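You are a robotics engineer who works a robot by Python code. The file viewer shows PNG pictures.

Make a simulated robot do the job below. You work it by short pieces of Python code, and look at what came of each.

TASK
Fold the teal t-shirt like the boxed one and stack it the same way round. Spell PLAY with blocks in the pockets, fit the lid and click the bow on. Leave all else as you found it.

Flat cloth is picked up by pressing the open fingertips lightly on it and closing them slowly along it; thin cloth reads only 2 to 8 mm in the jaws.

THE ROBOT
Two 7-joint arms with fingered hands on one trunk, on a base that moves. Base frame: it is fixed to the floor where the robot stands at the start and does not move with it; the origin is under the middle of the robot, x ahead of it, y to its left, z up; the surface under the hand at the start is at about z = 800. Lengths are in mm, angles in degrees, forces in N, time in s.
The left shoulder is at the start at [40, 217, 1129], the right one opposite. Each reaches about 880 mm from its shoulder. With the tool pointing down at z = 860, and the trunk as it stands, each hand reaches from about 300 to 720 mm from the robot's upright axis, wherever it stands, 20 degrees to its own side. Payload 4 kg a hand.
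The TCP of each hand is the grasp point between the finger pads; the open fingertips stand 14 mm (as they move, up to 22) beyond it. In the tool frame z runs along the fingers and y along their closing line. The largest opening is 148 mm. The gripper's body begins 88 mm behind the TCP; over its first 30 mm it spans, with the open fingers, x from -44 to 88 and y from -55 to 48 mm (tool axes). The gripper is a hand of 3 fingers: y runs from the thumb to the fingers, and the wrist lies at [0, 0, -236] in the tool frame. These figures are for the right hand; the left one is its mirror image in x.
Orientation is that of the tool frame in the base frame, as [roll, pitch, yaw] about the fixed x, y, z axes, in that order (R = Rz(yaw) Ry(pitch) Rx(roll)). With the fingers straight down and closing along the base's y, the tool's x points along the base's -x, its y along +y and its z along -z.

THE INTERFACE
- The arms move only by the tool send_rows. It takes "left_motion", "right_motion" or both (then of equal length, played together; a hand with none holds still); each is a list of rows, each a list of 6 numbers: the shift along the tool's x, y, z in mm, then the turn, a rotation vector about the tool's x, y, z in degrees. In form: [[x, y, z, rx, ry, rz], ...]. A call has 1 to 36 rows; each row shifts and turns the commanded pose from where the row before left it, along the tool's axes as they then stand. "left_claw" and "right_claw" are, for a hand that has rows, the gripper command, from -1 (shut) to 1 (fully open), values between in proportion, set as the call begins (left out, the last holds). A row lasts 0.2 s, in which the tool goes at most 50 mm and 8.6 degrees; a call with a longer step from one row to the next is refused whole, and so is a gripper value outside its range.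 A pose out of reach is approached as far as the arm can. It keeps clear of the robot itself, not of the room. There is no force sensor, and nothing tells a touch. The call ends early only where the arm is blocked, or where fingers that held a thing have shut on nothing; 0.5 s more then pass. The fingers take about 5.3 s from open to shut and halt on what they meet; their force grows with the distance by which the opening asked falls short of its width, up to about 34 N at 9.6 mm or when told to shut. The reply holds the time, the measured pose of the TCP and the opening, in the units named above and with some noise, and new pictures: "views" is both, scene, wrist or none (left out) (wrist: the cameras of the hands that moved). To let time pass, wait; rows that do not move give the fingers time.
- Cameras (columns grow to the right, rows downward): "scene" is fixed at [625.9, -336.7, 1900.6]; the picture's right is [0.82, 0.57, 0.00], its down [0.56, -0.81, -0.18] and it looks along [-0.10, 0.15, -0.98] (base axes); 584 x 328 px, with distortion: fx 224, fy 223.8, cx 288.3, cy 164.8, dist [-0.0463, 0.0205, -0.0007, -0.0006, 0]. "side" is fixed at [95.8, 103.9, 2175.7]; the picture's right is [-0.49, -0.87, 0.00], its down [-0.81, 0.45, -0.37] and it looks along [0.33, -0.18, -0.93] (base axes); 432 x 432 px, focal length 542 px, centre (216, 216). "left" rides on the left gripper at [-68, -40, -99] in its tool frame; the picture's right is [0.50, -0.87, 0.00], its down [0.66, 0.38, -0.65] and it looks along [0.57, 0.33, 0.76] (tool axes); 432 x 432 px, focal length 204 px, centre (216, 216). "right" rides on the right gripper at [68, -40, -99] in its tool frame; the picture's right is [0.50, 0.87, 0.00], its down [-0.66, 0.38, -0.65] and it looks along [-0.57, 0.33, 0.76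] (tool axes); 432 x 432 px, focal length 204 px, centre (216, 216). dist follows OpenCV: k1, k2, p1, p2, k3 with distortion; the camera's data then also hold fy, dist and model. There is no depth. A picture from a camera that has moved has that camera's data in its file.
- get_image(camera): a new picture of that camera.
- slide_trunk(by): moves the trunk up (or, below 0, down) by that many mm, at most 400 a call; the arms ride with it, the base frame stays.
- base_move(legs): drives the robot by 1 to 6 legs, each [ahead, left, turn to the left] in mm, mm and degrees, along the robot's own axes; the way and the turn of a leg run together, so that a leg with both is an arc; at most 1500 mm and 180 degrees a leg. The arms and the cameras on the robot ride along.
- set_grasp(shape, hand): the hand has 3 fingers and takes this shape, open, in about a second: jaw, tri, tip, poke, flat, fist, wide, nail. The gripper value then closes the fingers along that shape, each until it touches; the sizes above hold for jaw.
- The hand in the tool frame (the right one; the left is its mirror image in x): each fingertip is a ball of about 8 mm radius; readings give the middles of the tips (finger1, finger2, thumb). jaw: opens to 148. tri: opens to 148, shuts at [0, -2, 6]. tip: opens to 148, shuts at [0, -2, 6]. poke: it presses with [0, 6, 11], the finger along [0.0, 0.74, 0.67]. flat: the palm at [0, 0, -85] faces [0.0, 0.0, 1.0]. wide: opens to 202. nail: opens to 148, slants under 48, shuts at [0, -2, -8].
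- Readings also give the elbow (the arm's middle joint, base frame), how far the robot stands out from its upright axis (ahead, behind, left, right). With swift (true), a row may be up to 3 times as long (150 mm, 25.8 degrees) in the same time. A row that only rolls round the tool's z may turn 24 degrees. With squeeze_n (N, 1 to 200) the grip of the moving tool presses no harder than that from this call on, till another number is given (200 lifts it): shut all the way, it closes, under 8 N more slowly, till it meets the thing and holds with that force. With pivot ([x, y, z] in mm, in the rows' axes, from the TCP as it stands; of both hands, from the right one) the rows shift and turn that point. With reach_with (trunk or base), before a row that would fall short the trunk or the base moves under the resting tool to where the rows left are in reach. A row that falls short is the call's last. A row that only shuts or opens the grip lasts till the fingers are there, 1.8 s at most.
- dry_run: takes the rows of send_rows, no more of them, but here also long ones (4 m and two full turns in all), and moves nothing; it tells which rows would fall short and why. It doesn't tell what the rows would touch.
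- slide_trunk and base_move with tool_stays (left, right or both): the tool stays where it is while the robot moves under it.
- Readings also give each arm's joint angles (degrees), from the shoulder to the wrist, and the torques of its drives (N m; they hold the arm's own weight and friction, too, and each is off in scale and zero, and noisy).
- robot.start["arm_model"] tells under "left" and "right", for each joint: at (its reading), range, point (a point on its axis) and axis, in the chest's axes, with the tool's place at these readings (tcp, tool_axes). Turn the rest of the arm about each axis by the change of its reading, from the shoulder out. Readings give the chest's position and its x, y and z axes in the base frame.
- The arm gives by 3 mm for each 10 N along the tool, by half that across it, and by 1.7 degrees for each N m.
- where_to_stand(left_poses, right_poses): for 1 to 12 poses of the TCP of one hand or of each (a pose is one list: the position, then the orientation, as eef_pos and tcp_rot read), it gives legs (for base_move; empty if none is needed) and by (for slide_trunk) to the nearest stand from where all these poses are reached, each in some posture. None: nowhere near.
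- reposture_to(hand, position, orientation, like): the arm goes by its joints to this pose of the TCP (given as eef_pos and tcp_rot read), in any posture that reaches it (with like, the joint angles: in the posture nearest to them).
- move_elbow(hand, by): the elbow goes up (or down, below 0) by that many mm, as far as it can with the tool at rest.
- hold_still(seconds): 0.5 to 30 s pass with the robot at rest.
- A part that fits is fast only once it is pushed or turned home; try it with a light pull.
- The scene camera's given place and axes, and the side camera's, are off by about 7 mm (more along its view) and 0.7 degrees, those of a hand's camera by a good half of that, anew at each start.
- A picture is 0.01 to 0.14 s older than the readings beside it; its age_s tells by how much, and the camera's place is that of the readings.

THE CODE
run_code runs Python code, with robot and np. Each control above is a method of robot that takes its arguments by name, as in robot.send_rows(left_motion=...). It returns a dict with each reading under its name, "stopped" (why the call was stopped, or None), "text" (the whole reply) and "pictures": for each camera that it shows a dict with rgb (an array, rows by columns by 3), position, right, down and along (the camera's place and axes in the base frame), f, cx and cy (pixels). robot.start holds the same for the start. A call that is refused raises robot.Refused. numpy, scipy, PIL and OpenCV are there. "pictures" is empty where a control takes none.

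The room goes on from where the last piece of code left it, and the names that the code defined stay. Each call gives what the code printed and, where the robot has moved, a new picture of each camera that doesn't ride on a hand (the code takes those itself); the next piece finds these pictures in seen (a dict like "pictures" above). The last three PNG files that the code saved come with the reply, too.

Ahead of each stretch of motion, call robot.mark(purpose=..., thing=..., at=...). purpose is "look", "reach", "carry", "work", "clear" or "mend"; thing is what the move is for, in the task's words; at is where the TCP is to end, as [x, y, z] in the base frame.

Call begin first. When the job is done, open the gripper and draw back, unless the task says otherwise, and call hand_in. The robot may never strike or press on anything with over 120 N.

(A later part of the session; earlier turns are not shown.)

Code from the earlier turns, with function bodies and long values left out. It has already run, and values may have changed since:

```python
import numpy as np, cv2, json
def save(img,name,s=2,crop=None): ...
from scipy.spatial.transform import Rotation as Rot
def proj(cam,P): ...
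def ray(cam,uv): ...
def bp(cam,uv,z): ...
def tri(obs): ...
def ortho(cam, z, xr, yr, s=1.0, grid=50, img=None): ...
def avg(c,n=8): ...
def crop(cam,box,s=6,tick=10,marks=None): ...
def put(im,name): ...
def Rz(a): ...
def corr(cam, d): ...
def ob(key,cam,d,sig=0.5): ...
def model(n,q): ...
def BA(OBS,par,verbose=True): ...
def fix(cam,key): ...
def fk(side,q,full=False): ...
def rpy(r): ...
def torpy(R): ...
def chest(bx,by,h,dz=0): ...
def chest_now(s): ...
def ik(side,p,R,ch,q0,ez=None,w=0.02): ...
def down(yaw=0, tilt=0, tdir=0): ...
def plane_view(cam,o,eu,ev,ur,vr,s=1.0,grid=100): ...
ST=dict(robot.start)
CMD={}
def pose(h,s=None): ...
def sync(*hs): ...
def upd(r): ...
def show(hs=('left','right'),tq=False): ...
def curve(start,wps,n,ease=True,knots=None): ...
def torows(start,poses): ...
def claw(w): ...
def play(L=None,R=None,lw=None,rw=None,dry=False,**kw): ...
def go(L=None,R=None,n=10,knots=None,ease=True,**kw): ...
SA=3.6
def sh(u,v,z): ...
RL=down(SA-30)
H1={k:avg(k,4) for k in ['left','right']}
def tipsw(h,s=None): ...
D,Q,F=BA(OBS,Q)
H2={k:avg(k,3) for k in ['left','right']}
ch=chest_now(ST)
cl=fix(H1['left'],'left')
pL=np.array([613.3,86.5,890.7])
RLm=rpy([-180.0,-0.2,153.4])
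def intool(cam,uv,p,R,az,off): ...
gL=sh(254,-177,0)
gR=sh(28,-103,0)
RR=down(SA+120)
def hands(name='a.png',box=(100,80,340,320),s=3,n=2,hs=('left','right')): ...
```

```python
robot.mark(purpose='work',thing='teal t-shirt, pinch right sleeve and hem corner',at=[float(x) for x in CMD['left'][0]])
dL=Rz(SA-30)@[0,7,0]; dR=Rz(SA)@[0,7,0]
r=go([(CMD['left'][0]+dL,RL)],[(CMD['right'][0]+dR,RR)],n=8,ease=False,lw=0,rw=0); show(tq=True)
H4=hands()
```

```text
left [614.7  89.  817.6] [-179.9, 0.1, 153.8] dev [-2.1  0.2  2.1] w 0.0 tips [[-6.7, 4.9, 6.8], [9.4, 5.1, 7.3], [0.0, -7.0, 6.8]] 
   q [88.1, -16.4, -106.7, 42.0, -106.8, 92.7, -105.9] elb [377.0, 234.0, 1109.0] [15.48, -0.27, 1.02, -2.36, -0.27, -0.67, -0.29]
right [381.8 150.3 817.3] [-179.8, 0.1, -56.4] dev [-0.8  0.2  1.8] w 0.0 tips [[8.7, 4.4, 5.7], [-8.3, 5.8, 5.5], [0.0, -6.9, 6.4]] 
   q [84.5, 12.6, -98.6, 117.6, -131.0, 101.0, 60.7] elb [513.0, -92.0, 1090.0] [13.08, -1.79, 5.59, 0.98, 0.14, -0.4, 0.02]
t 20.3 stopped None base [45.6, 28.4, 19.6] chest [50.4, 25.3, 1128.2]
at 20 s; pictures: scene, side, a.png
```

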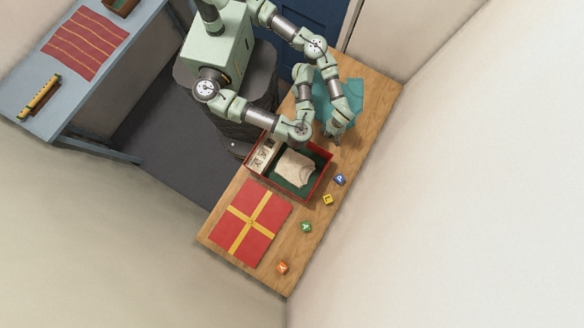

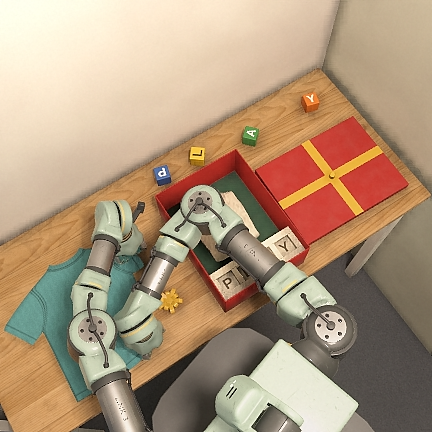

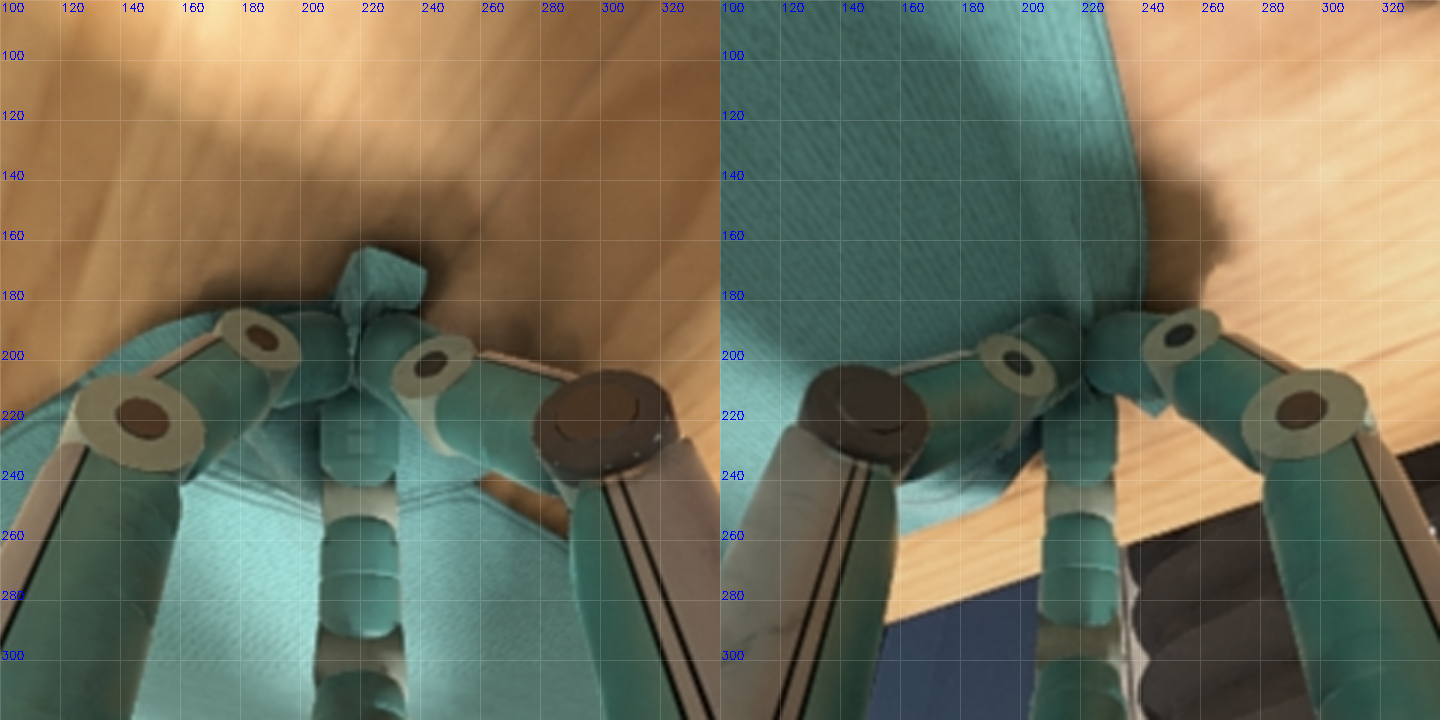

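```python
OUT=[F[n] for n in ['s_hemR','s_pitR','s_slR','s_stR','s_nR','s_nL','s_stL','s_slL','s_pitL','s_hemL']]
def shirtview(name='b.png',xr=(280,780),yr=(-20,540),z=804,s=1.6,outline=OUT,n=4):
    V={k:fix(avg(k,n),k) for k in ['side','scene']}; ims=[]
    for k in V:
        im=ortho(V[k],z,xr,yr,s)
        if outline is not None:
            pts=np.array([[(yr[1]-p[1])*s,(xr[1]-p[0])*s] for p in outline]).astype(np.int32)
            cv2.polylines(im,[pts],True,(255,0,255),1)
        ims.append(im)
    put(np.hstack(ims),name); return V
V=shirtview()
put(np.hstack([crop(H4[k],(0,0,432,432),2,20) for k in H4]),'a.png')
```

```text
at 20 s; pictures: b.png, a.png
```

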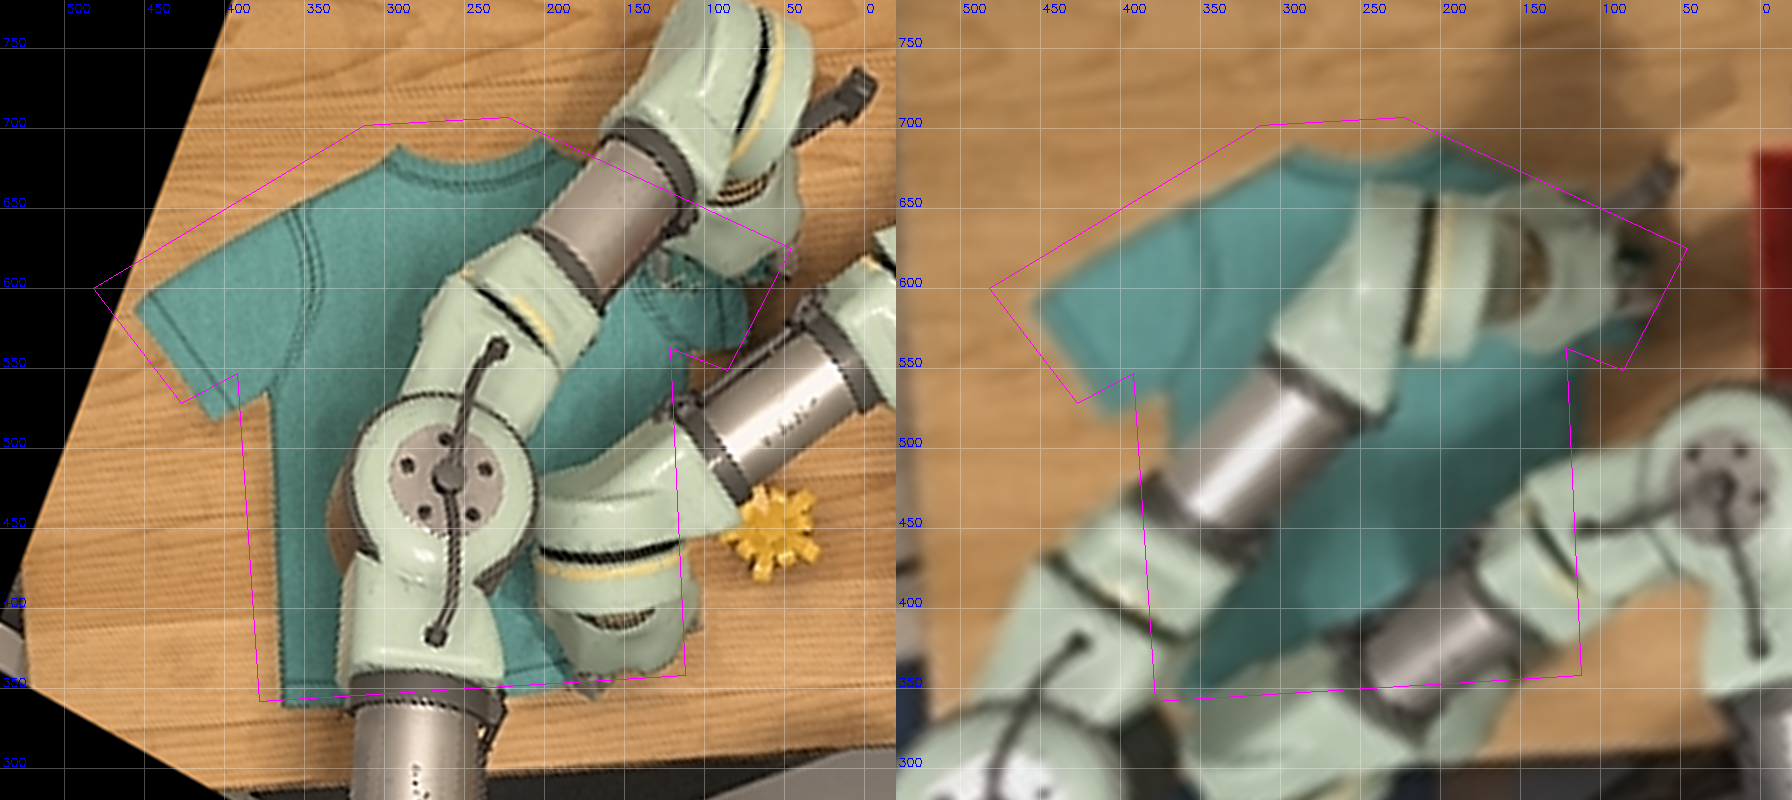

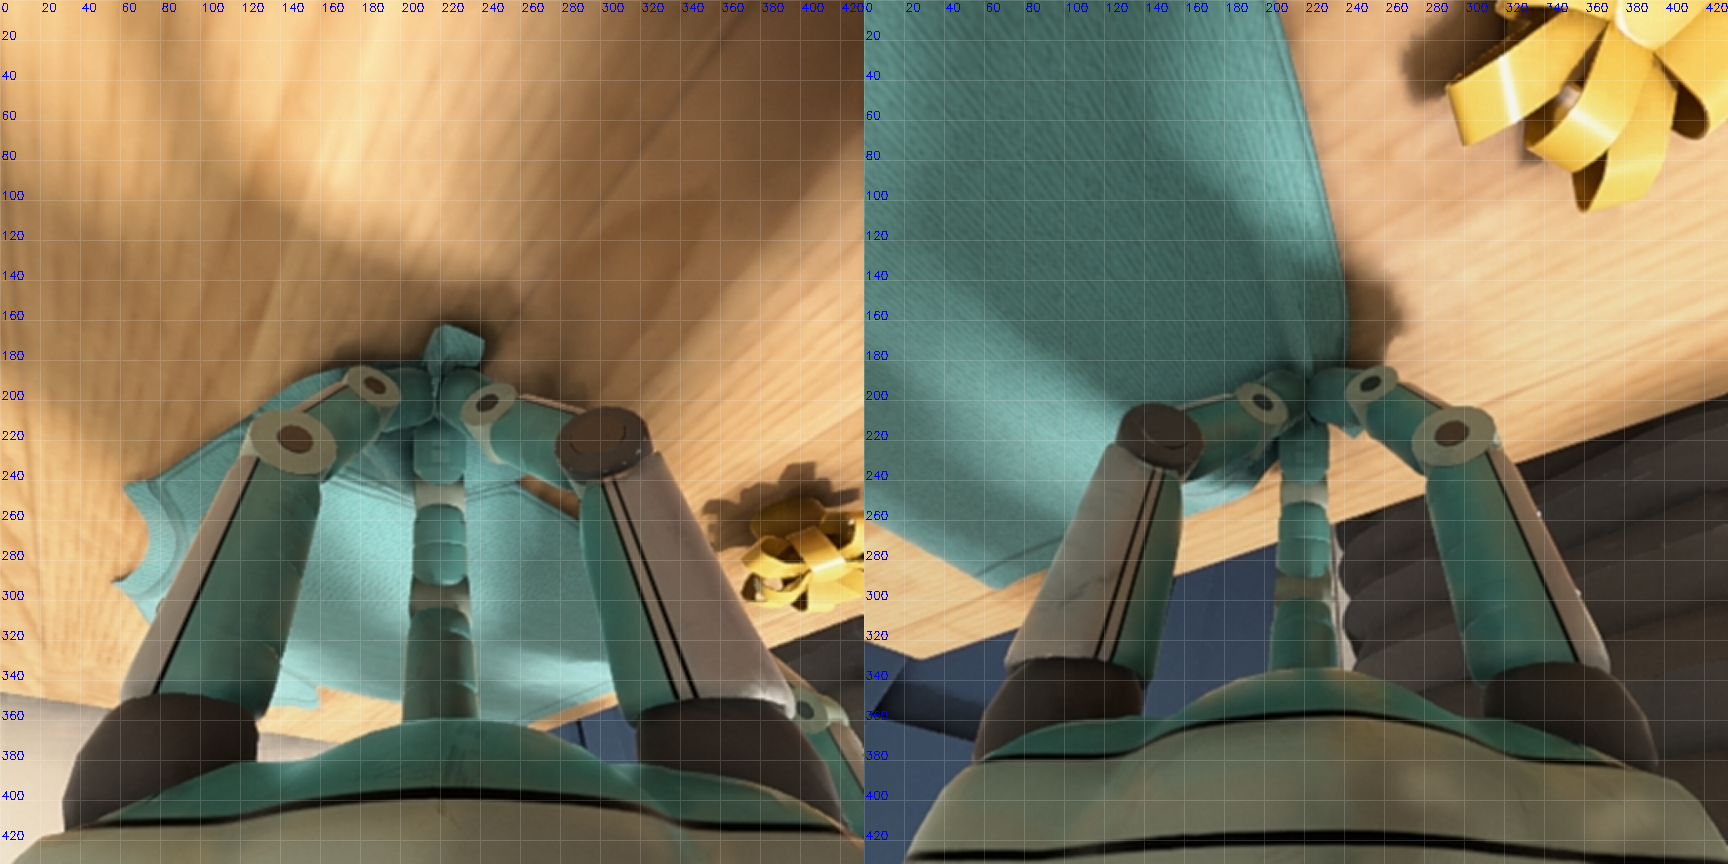

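```python
SO=np.array([343,229.5,0]); SA=2.6
def tosh(p): return Rz(-SA)@(np.array(p)-SO)
def arc(h,v1,z1,hgt,tilt,n,u1=None,sgn=1):
    p0,R0=CMD[h]; u0,v0,z0=tosh(p0); u1=u0 if u1 is None else u1; out=[]
    for i in range(1,n+1):
        s=i/n; s=0.6*s+0.4*(1-np.cos(np.pi*s))/2; th=np.pi*s; f=(1-np.cos(th))/2
        p=sh(u0+(u1-u0)*f,v0+(v1-v0)*f,z0+(z1-z0)*min(1,f*1.5)+hgt*np.sin(th))
        ax=Rz(SA)@[-sgn,0,0]
        out.append((p,Rot.from_rotvec(ax*np.radians(tilt*s)).as_matrix()@R0))
    return out
print(tosh(CMD['left'][0]),tosh(CMD['right'][0]))
La=arc('left',6,835,50,42,18); Ra=arc('right',-55,831,10,42,18)
def sim(L=None,R=None,ch=None,step=3,q0=None):
    ch=ch or chest_now(ST); q={h:np.array(ST[h+'_joint angles']) for h in('left','right')}
    if q0: q.update(q0)
    n=len(L or R)
    for i in range(n):
        pts={}
        for h,ps in(('left',L),('right',R)):
            if ps is None: continue
            q[h],e,pts[h]=ik(h,ps[i][0],ps[i][1],ch,q[h])
            if i%step==step-1 or i==n-1: print(i,h,np.round(ps[i][0]),np.round(q[h]),round(e,1),'elb',np.round(pts[h][3]),'wr',np.round(pts[h][5]))
    return q
sim(La,Ra,step=6)
r=play(La,Ra,dry=True)
```

```text
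[ 267.15925126 -153.00861028  815.5       ] [ 35.9322376  -81.06587671 815.5       ]
5 left [615. 122. 862.] [  90.   -4.  -99.   51. -101.   90. -109.] 0.0 elb [ 371.  309. 1122.] wr [ 613.  173. 1092.]
5 right [382. 156. 828.] [  89.    4. -102.  106. -123.  109.   53.] 0.0 elb [ 499.  -39. 1116.] wr [ 380.  207. 1058.]
11 left [611. 215. 875.] [  85.   12.  -90.   53.  -92.   90. -125.] 0.0 elb [ 337.  406. 1100.] wr [ 606.  330. 1081.]
11 right [382. 171. 839.] [  93.  -10. -110.   87. -116.  120.   39.] 0.0 elb [ 461.   37. 1138.] wr [ 376.  286. 1044.]
17 left [610. 248. 835.] [  78.   13.  -85.   40.  -84.   92. -144.] 0.0 elb [ 327.  412. 1054.] wr [ 602.  405. 1010.]
17 right [381. 176. 831.] [  93.  -20. -120.   72. -112.  128.   26.] 0.0 elb [ 420.   88. 1132.] wr [ 374.  334. 1006.]
DRY every row is in reach
left fingertips at the last pose, as now bent (base frame): [[617.0, 246.0, 829.0], [603.0, 251.0, 824.0], [605.0, 240.0, 834.0]]
right fingertips at the last pose, as now bent (base frame): [[381.0, 167.0, 832.0], [370.0, 177.0, 823.0], [386.0, 177.0, 824.0]]
at 20 s; pictures: scene, side
```

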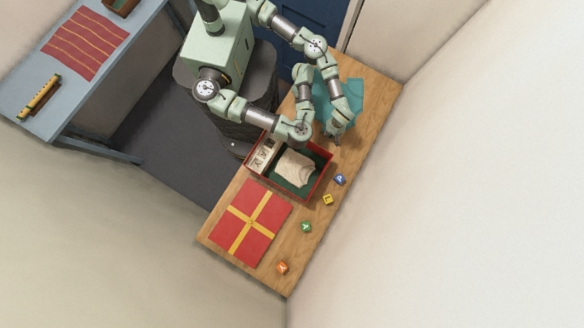

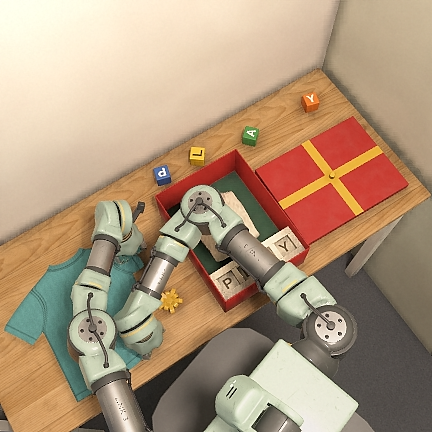

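```python
La=arc('left',6,835,50,40,18); Ra=arc('right',-55,830,12,25,18)
robot.mark(purpose='work',thing='teal t-shirt, fold the right side in',at=[float(x) for x in La[-1][0]])
r=play(La[:9],Ra[:9]); show()
H5=hands(box=(0,0,432,432),s=2)
V=shirtview(outline=None)
```

```text
left [612.8 170.5 880.5] [-162.5, 9.4, 155.3] dev [-0.4  2.3  0.4] w 0.0 tips [[-6.7, 4.9, 6.8], [9.4, 5.1, 7.3], [-0.1, -6.4, 6.5]] 
   q [90.7, 5.7, -96.9, 58.0, -94.7, 87.3, -112.4] elb [354.0, 371.0, 1130.0] 
right [381.1 164.2 837.1] [173.7, -10.6, -55.9] dev [-0.9  1.  -1.3] w 0.0 tips [[7.3, 4.8, 6.0], [-8.3, 5.8, 5.5], [0.0, -6.9, 6.4]] 
   q [90.0, 2.8, -101.2, 106.2, -122.6, 109.5, 54.0] elb [497.0, -32.0, 1123.0] 
t 23.3 stopped None base [45.6, 28.4, 19.6] chest [51.6, 27.0, 1128.6]
at 24 s; pictures: scene, side, a.png, b.png
```

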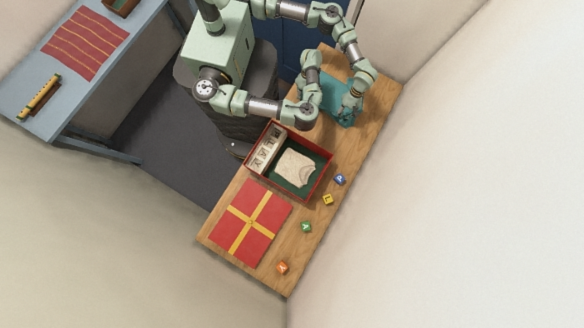

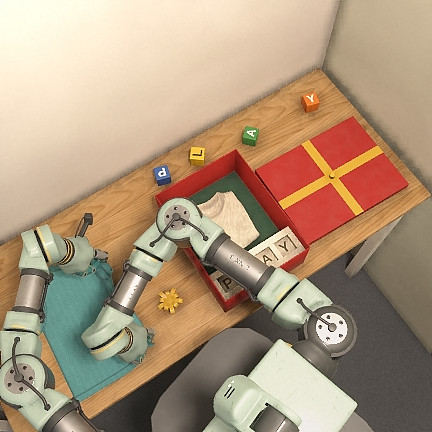

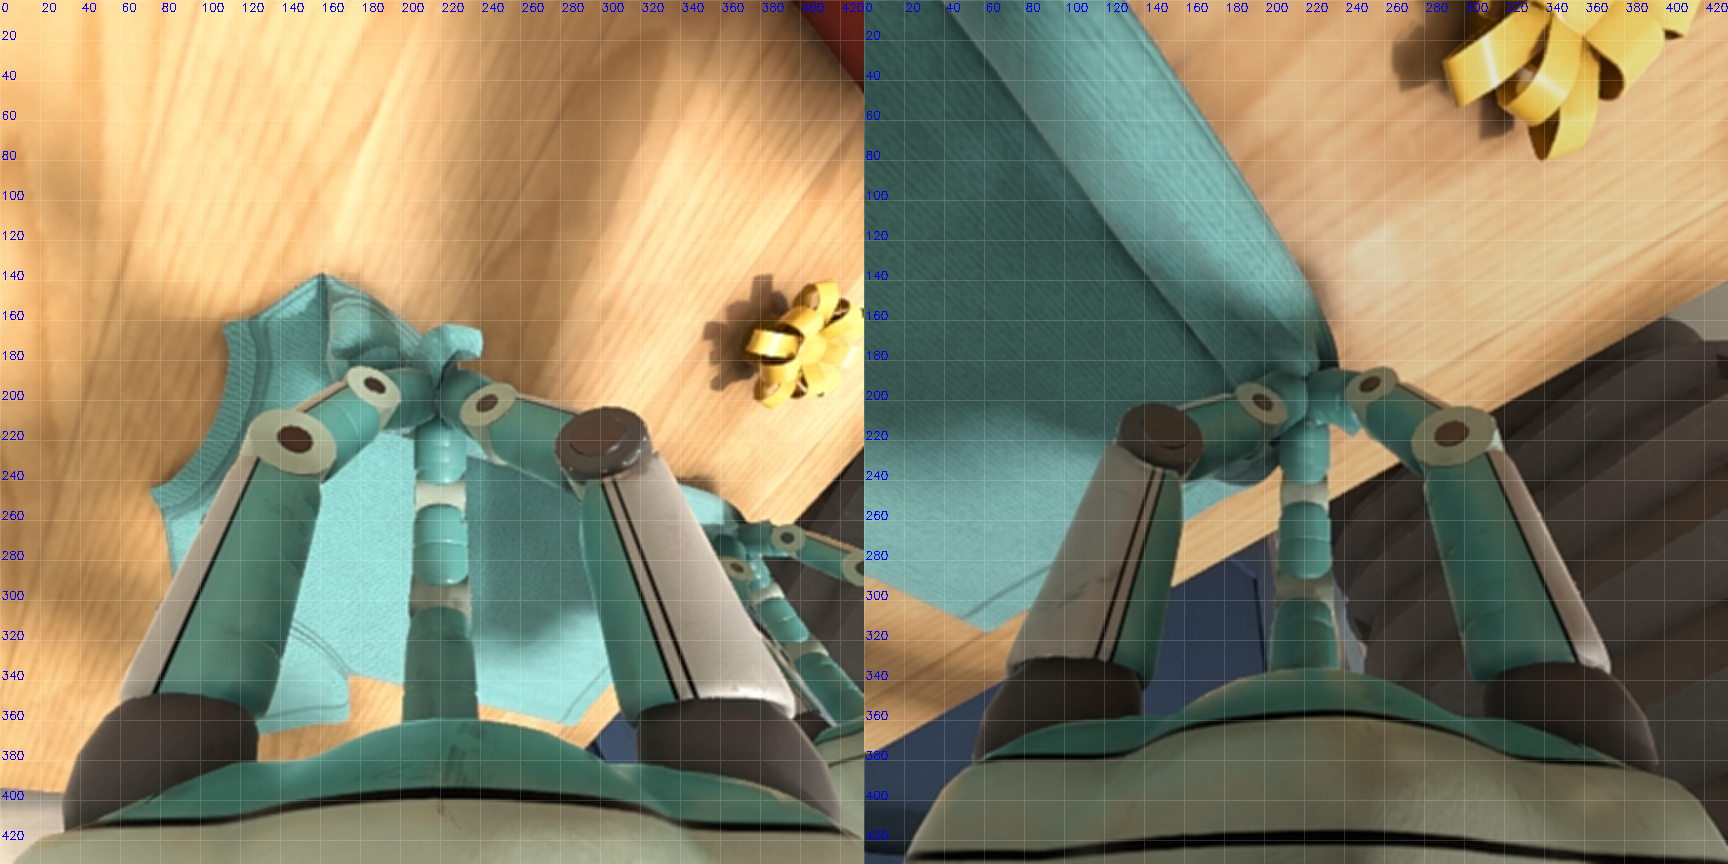

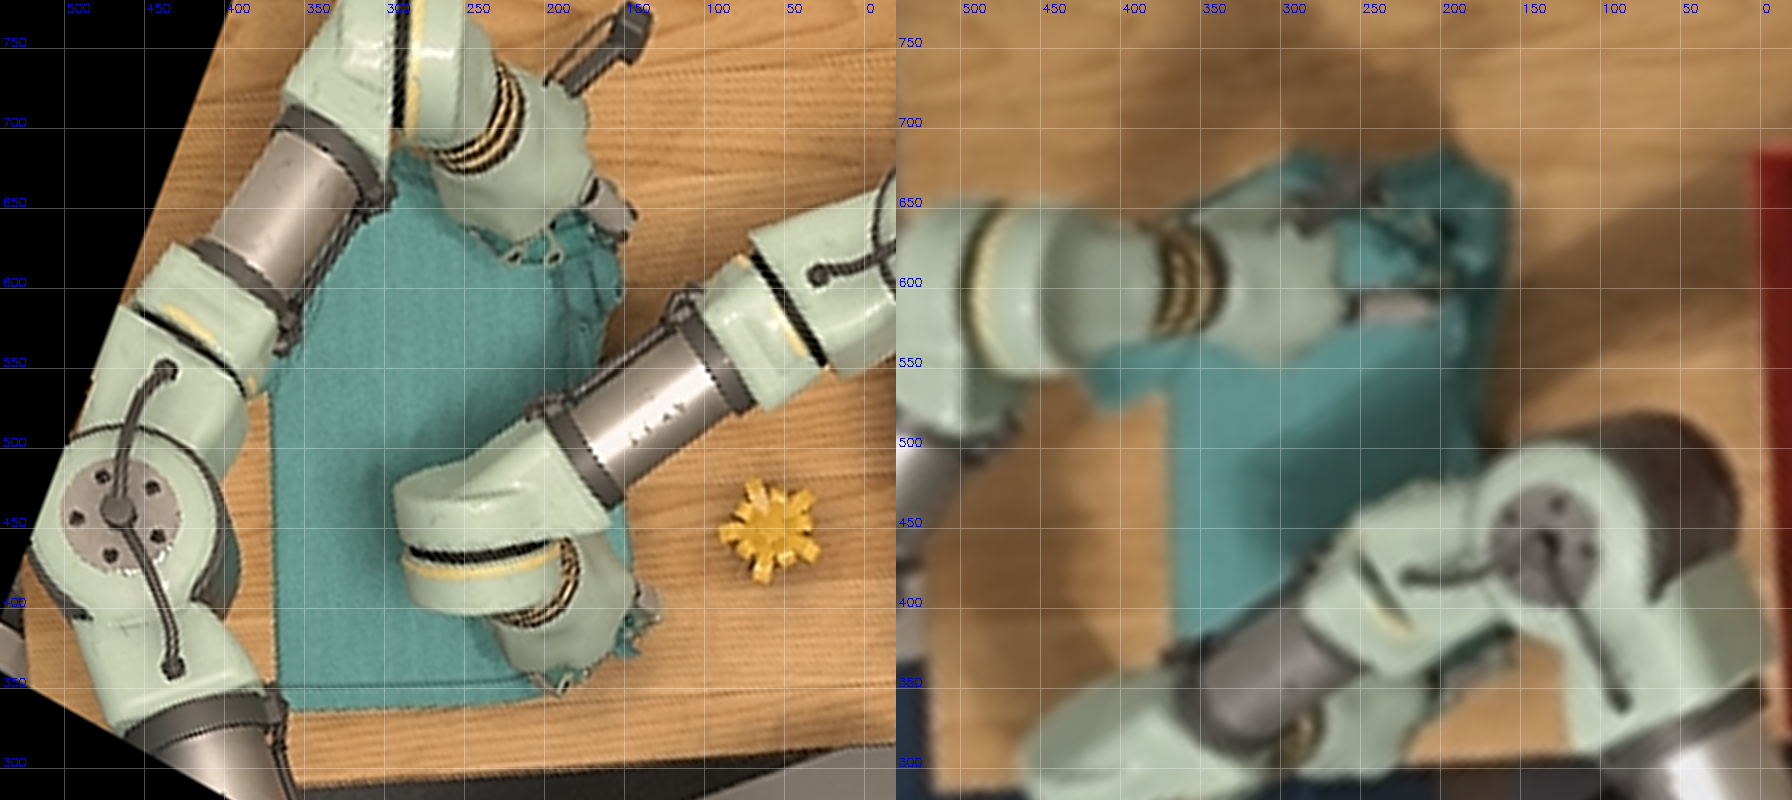

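```python
r=play(La[9:],Ra[9:]); show()
H6=hands(box=(0,0,432,432),s=2)
V=shirtview(outline=None)
```

```text
left [608.5 249.2 834.9] [-143.7, 18.3, 159.7] dev [-1.1  1.6 -0.1] w 0.0 tips [[-6.7, 4.9, 6.8], [9.4, 5.1, 7.3], [-0.1, -6.4, 6.5]] 
   q [79.1, 15.4, -88.4, 46.5, -82.5, 88.3, -139.2] elb [322.0, 425.0, 1062.0] 
right [380.6 178.  829.6] [166.7, -21.3, -54.1] dev [-0.8  1.8 -0.4] w 0.0 tips [[7.3, 4.8, 6.0], [-8.3, 5.8, 5.5], [0.0, -6.9, 6.4]] 
   q [91.8, -7.7, -107.8, 91.2, -117.3, 116.3, 44.5] elb [468.0, 27.0, 1132.0] 
t 26.5 stopped None base [45.6, 28.4, 19.6] chest [51.2, 28.0, 1128.6]
at 26 s; pictures: scene, side, a.png, b.png
```

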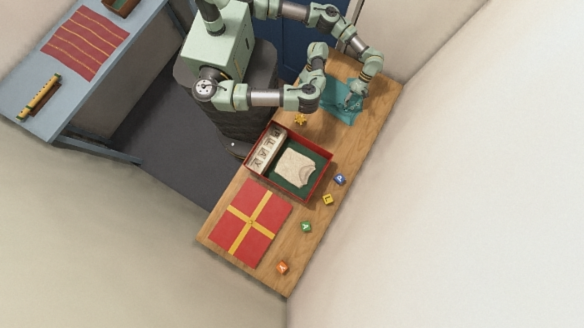

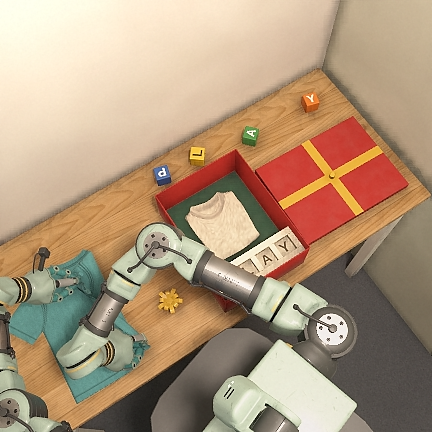

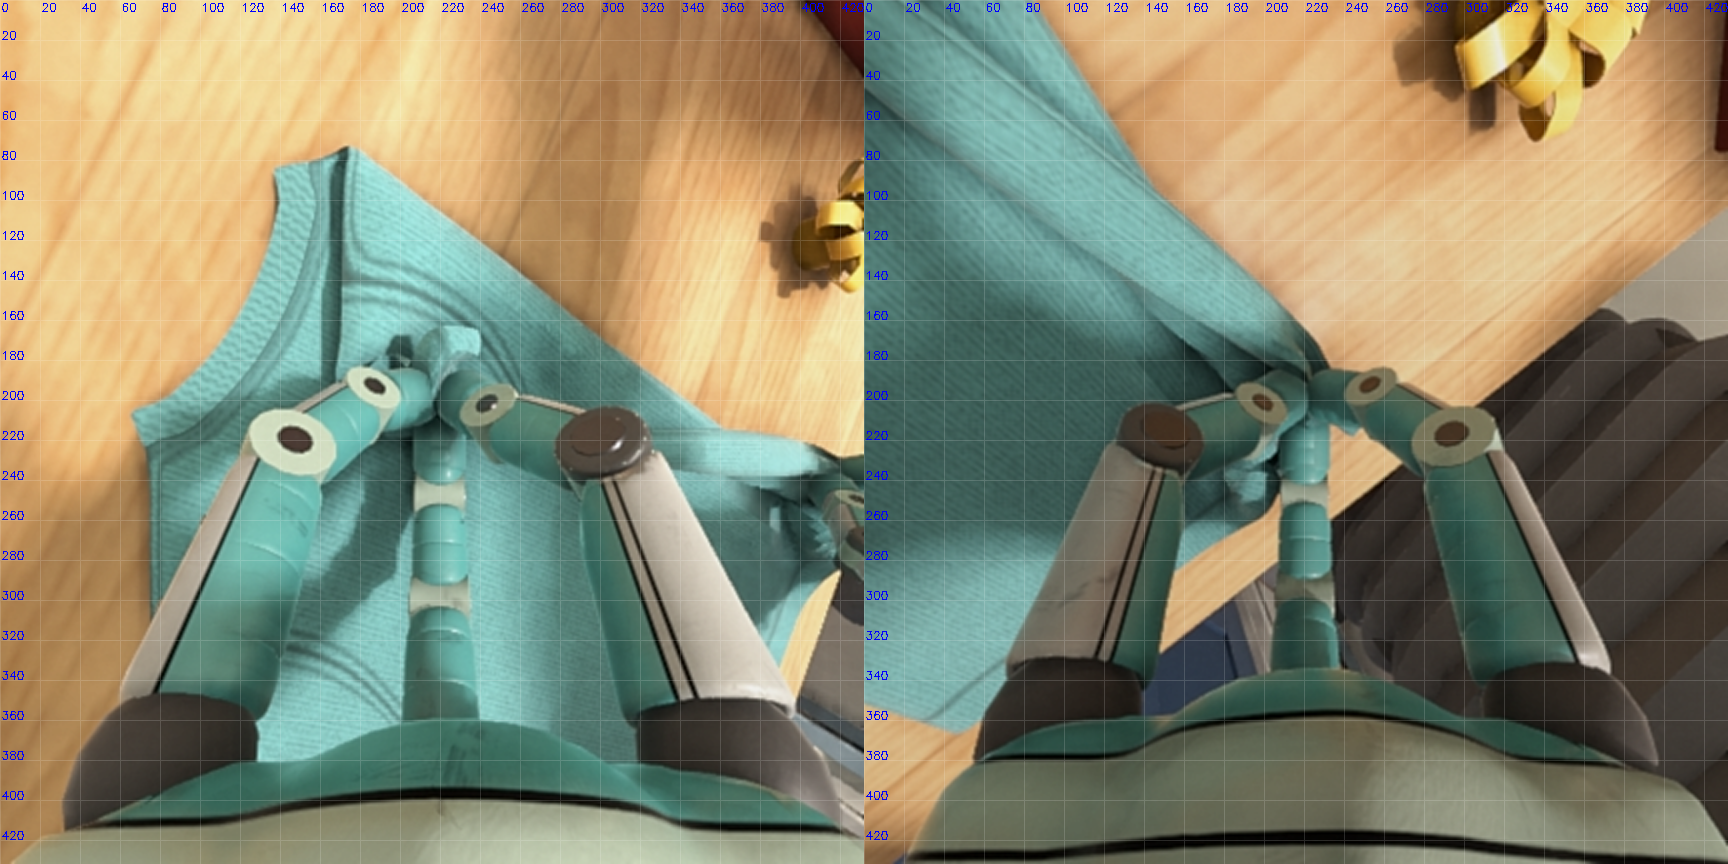

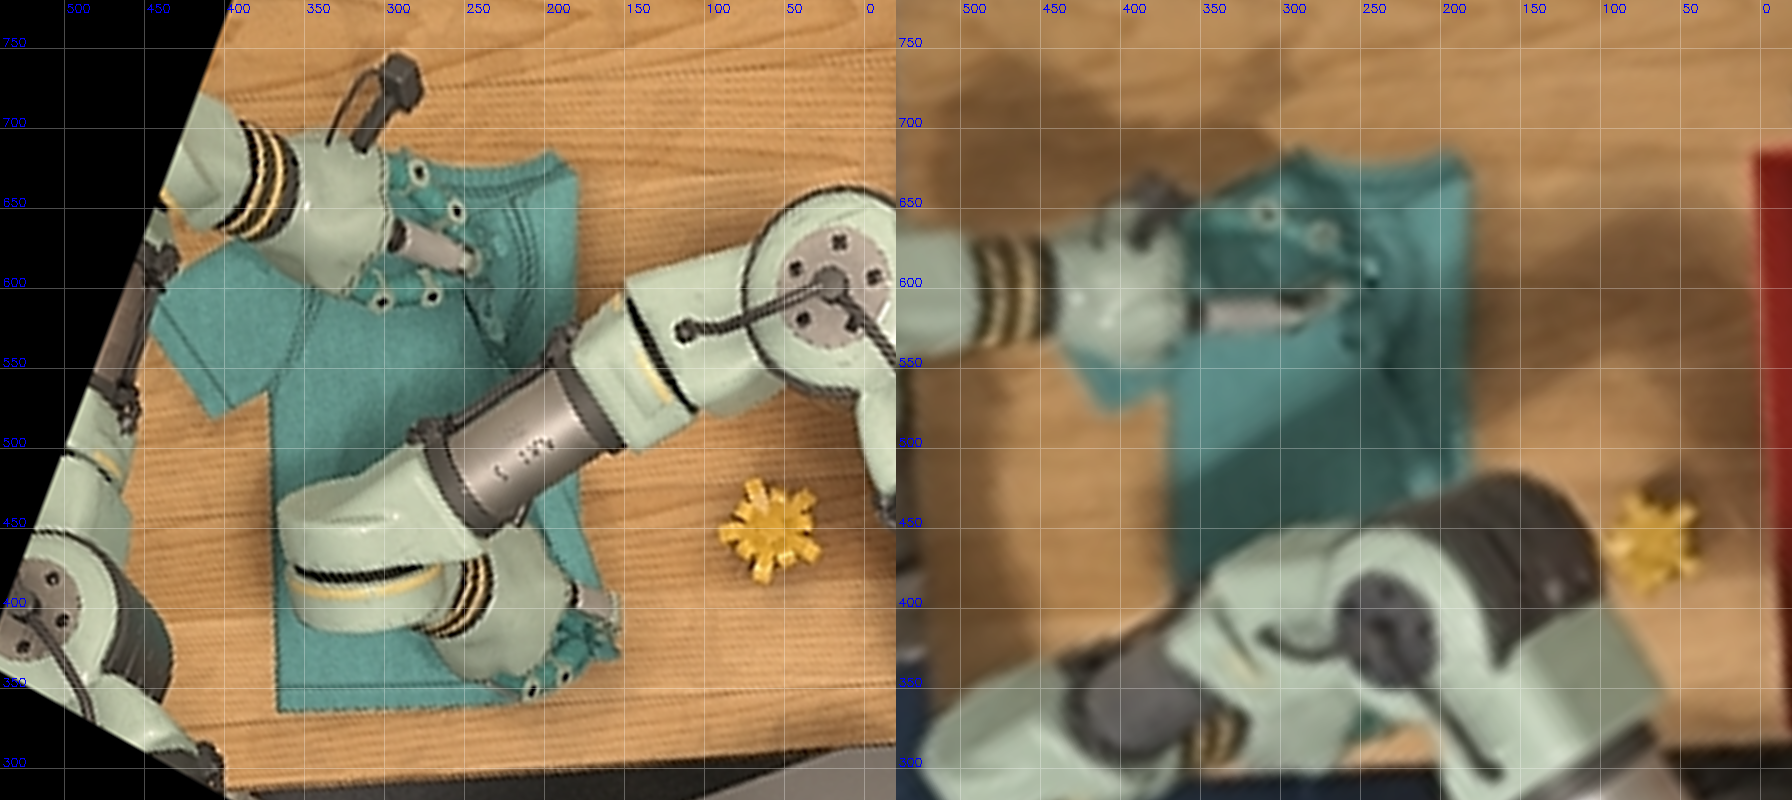

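```python
p,R=CMD['left']; f=Rz(SA)@[0,1,0]
robot.mark(purpose='clear',thing='teal t-shirt, right sleeve',at=[float(x) for x in p+55*f+[0,0,45]])
r=go([(p+6*f,R)],None,n=6,lw=32,ease=False)
r=go([(p+30*f+[0,0,6],R),(p+60*f+[0,0,45],down(SA-30,22,SA+90))],None,n=8); show(('left',))
H6=hands(box=(0,0,432,432),s=2)
V=shirtview(outline=None)
```

```text
left [605.2 309.9 880.1] [-160.6, 10.7, 154.3] dev [-1.7  2.3  0.1] w 32.5 tips [[-20.6, 11.4, 5.6], [21.5, 11.8, 5.3], [-0.9, -24.2, 6.1]] 
   q [90.3, 17.2, -97.3, 51.8, -92.0, 93.7, -134.1] elb [322.0, 437.0, 1127.0] 
t 30.1 stopped None base [45.6, 28.4, 19.6] chest [51.2, 27.9, 1128.6]
at 30 s; pictures: scene, side, a.png, b.png
```

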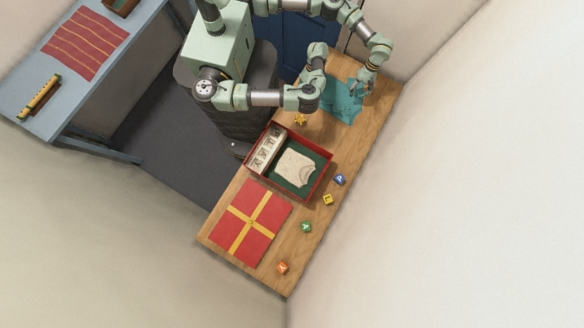

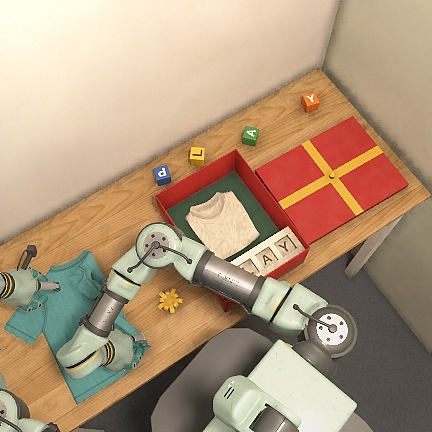

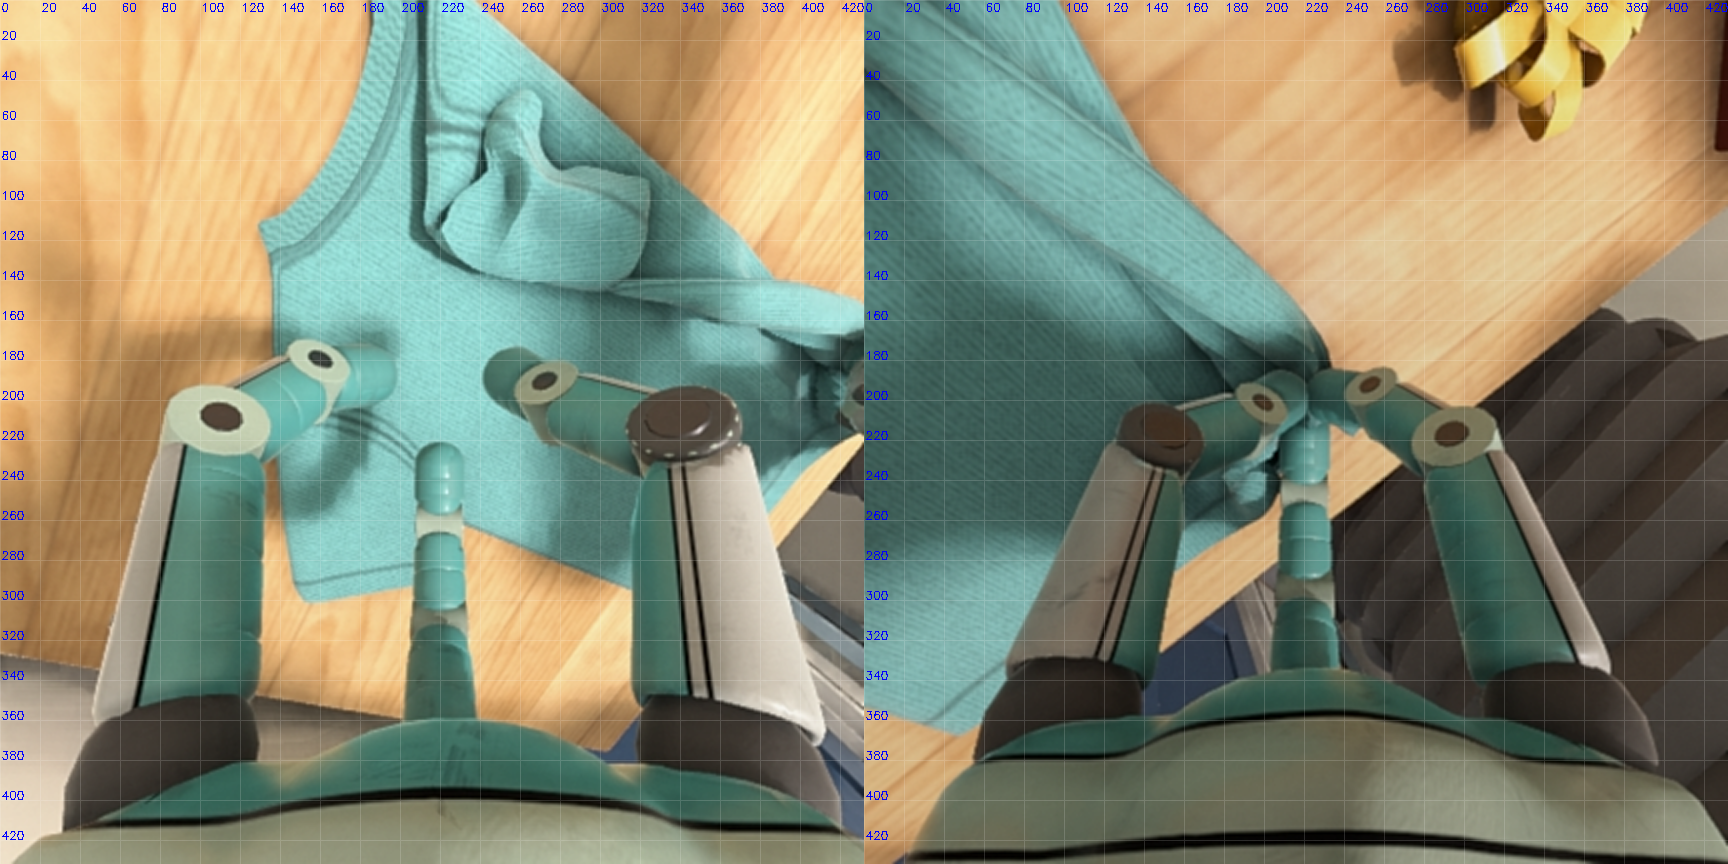

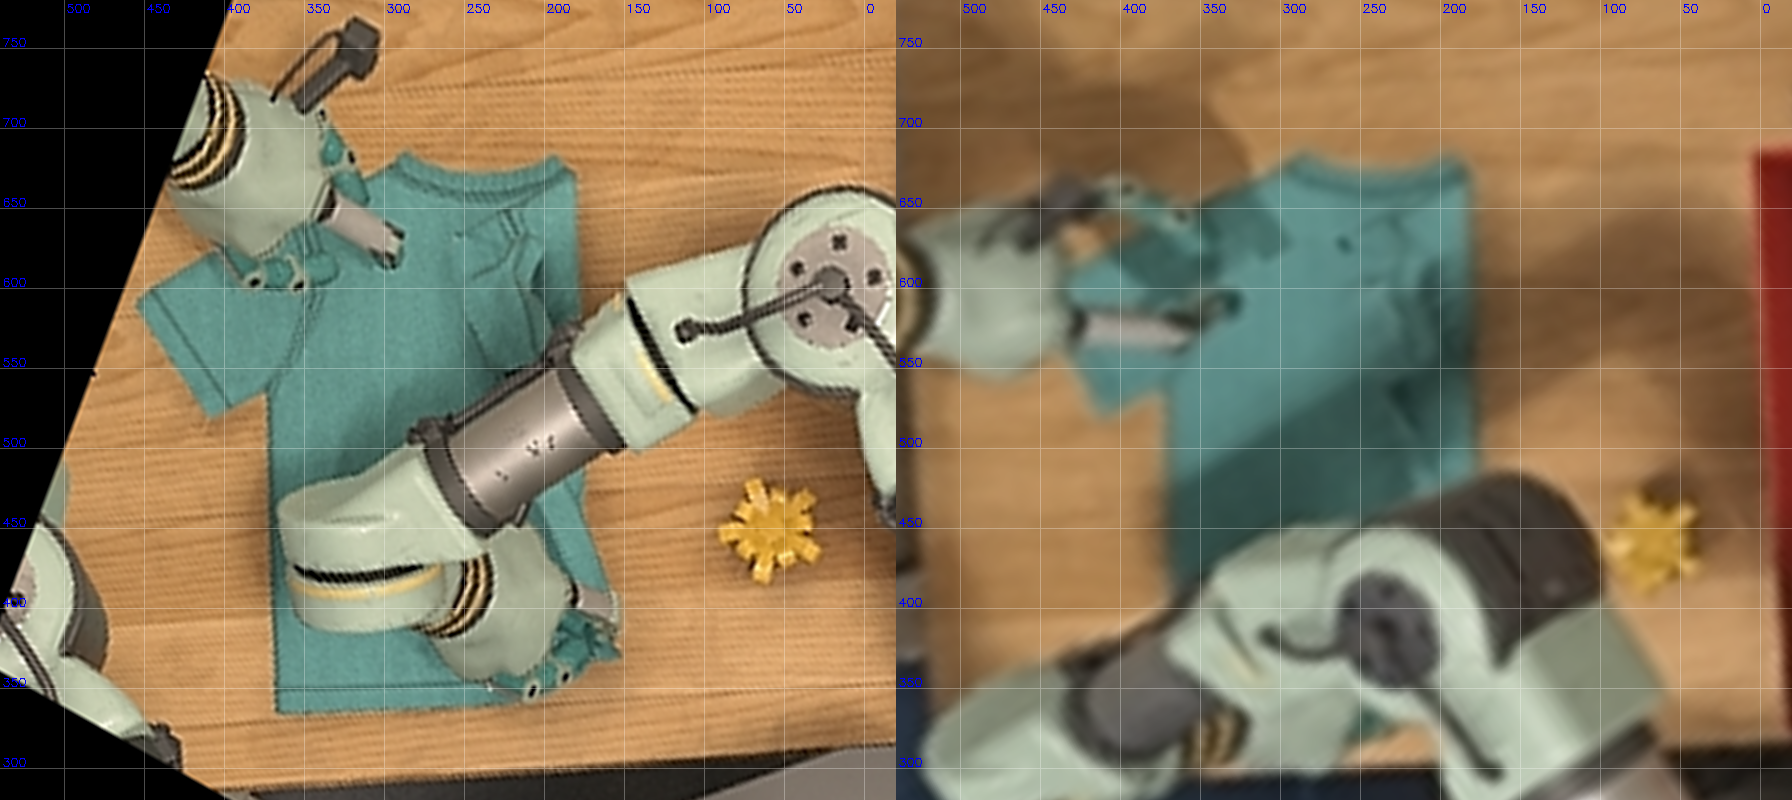

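```python
robot.mark(purpose='work',thing='teal t-shirt, lay the right hem corner over',at=[float(x) for x in sh(36,-45,830)])
r=upd(robot.move_elbow(hand='left',by=60)); show(('left',))
p,R=CMD['right']; R2=Rot.from_rotvec(Rz(SA)@[-1,0,0]*np.radians(17)).as_matrix()@R
W=[(sh(36,-45,830),R2)]
sim(None,curve(CMD['right'],W,4),step=4); r=go(None,W,n=4,dry=True)
```

```text
left [606.1 309.9 880. ] [-160.6, 11.0, 154.5] dev [-0.8  2.3  0. ] w 32.5 tips [[-20.6, 11.4, 5.6], [21.5, 11.8, 5.3], [-0.9, -24.2, 6.1]] 
   q [102.1, 12.1, -131.5, 52.0, -53.1, 77.7, -139.3] elb [330.0, 413.0, 1186.0] 
t 31.8 stopped None base [45.6, 28.4, 19.6] chest [51.3, 28.3, 1129.2]
3 right [381. 186. 830.] [  93.  -22. -120.   69. -113.  129.   25.] 0.0 elb [ 415.   97. 1130.] wr [ 374.  344. 1005.]
DRY every row is in reach
right fingertips at the last pose, as now bent (base frame): [[380.0, 177.0, 831.0], [370.0, 186.0, 822.0], [386.0, 186.0, 822.0]]
at 32 s; pictures: scene, side
```

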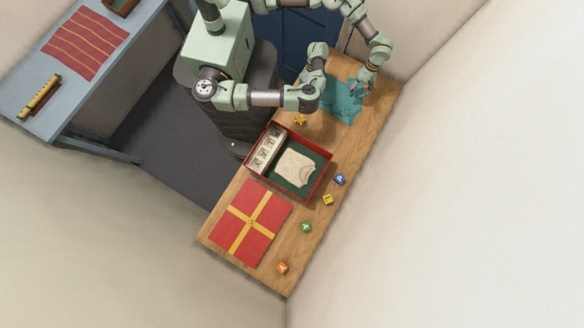

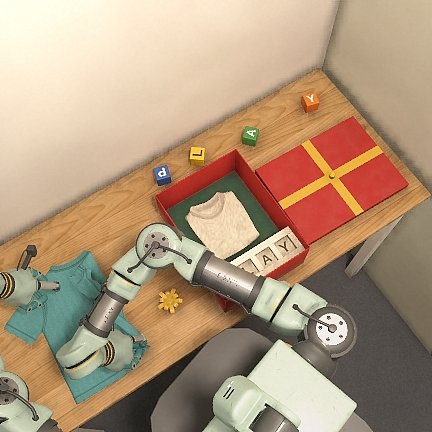

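```python
r=go(None,W,n=4)
p,R=CMD['right']
robot.mark(purpose='clear',thing='teal t-shirt, right hem corner',at=[float(x) for x in sh(36,-10,870)])
r=go(None,[(p+2*f,R)],n=5,rw=22,ease=False)
r=go(None,[(sh(36,-25,832),Rot.from_rotvec(Rz(SA)@[1,0,0]*np.radians(10)).as_matrix()@R),(sh(36,-15,872),down(SA+120,10,SA+90))],n=8); show(('right',))
H6=hands(box=(0,0,432,432),s=2)
V=shirtview(outline=None)
```

```text
right [378.5 217.2 871.7] [175.0, -8.6, -57.2] dev [-1.1  1.1 -0.3] w 20.4 tips [[15.7, 9.9, 6.5], [-16.0, 8.9, 6.5], [-0.7, -19.4, 6.6]] 
   q [93.3, -3.0, -98.1, 97.6, -119.0, 109.9, 51.6] elb [482.0, 2.0, 1147.0] 
t 38.0 stopped None base [45.6, 28.4, 19.6] chest [51.4, 27.5, 1129.2]
at 38 s; pictures: scene, side, a.png, b.png
```

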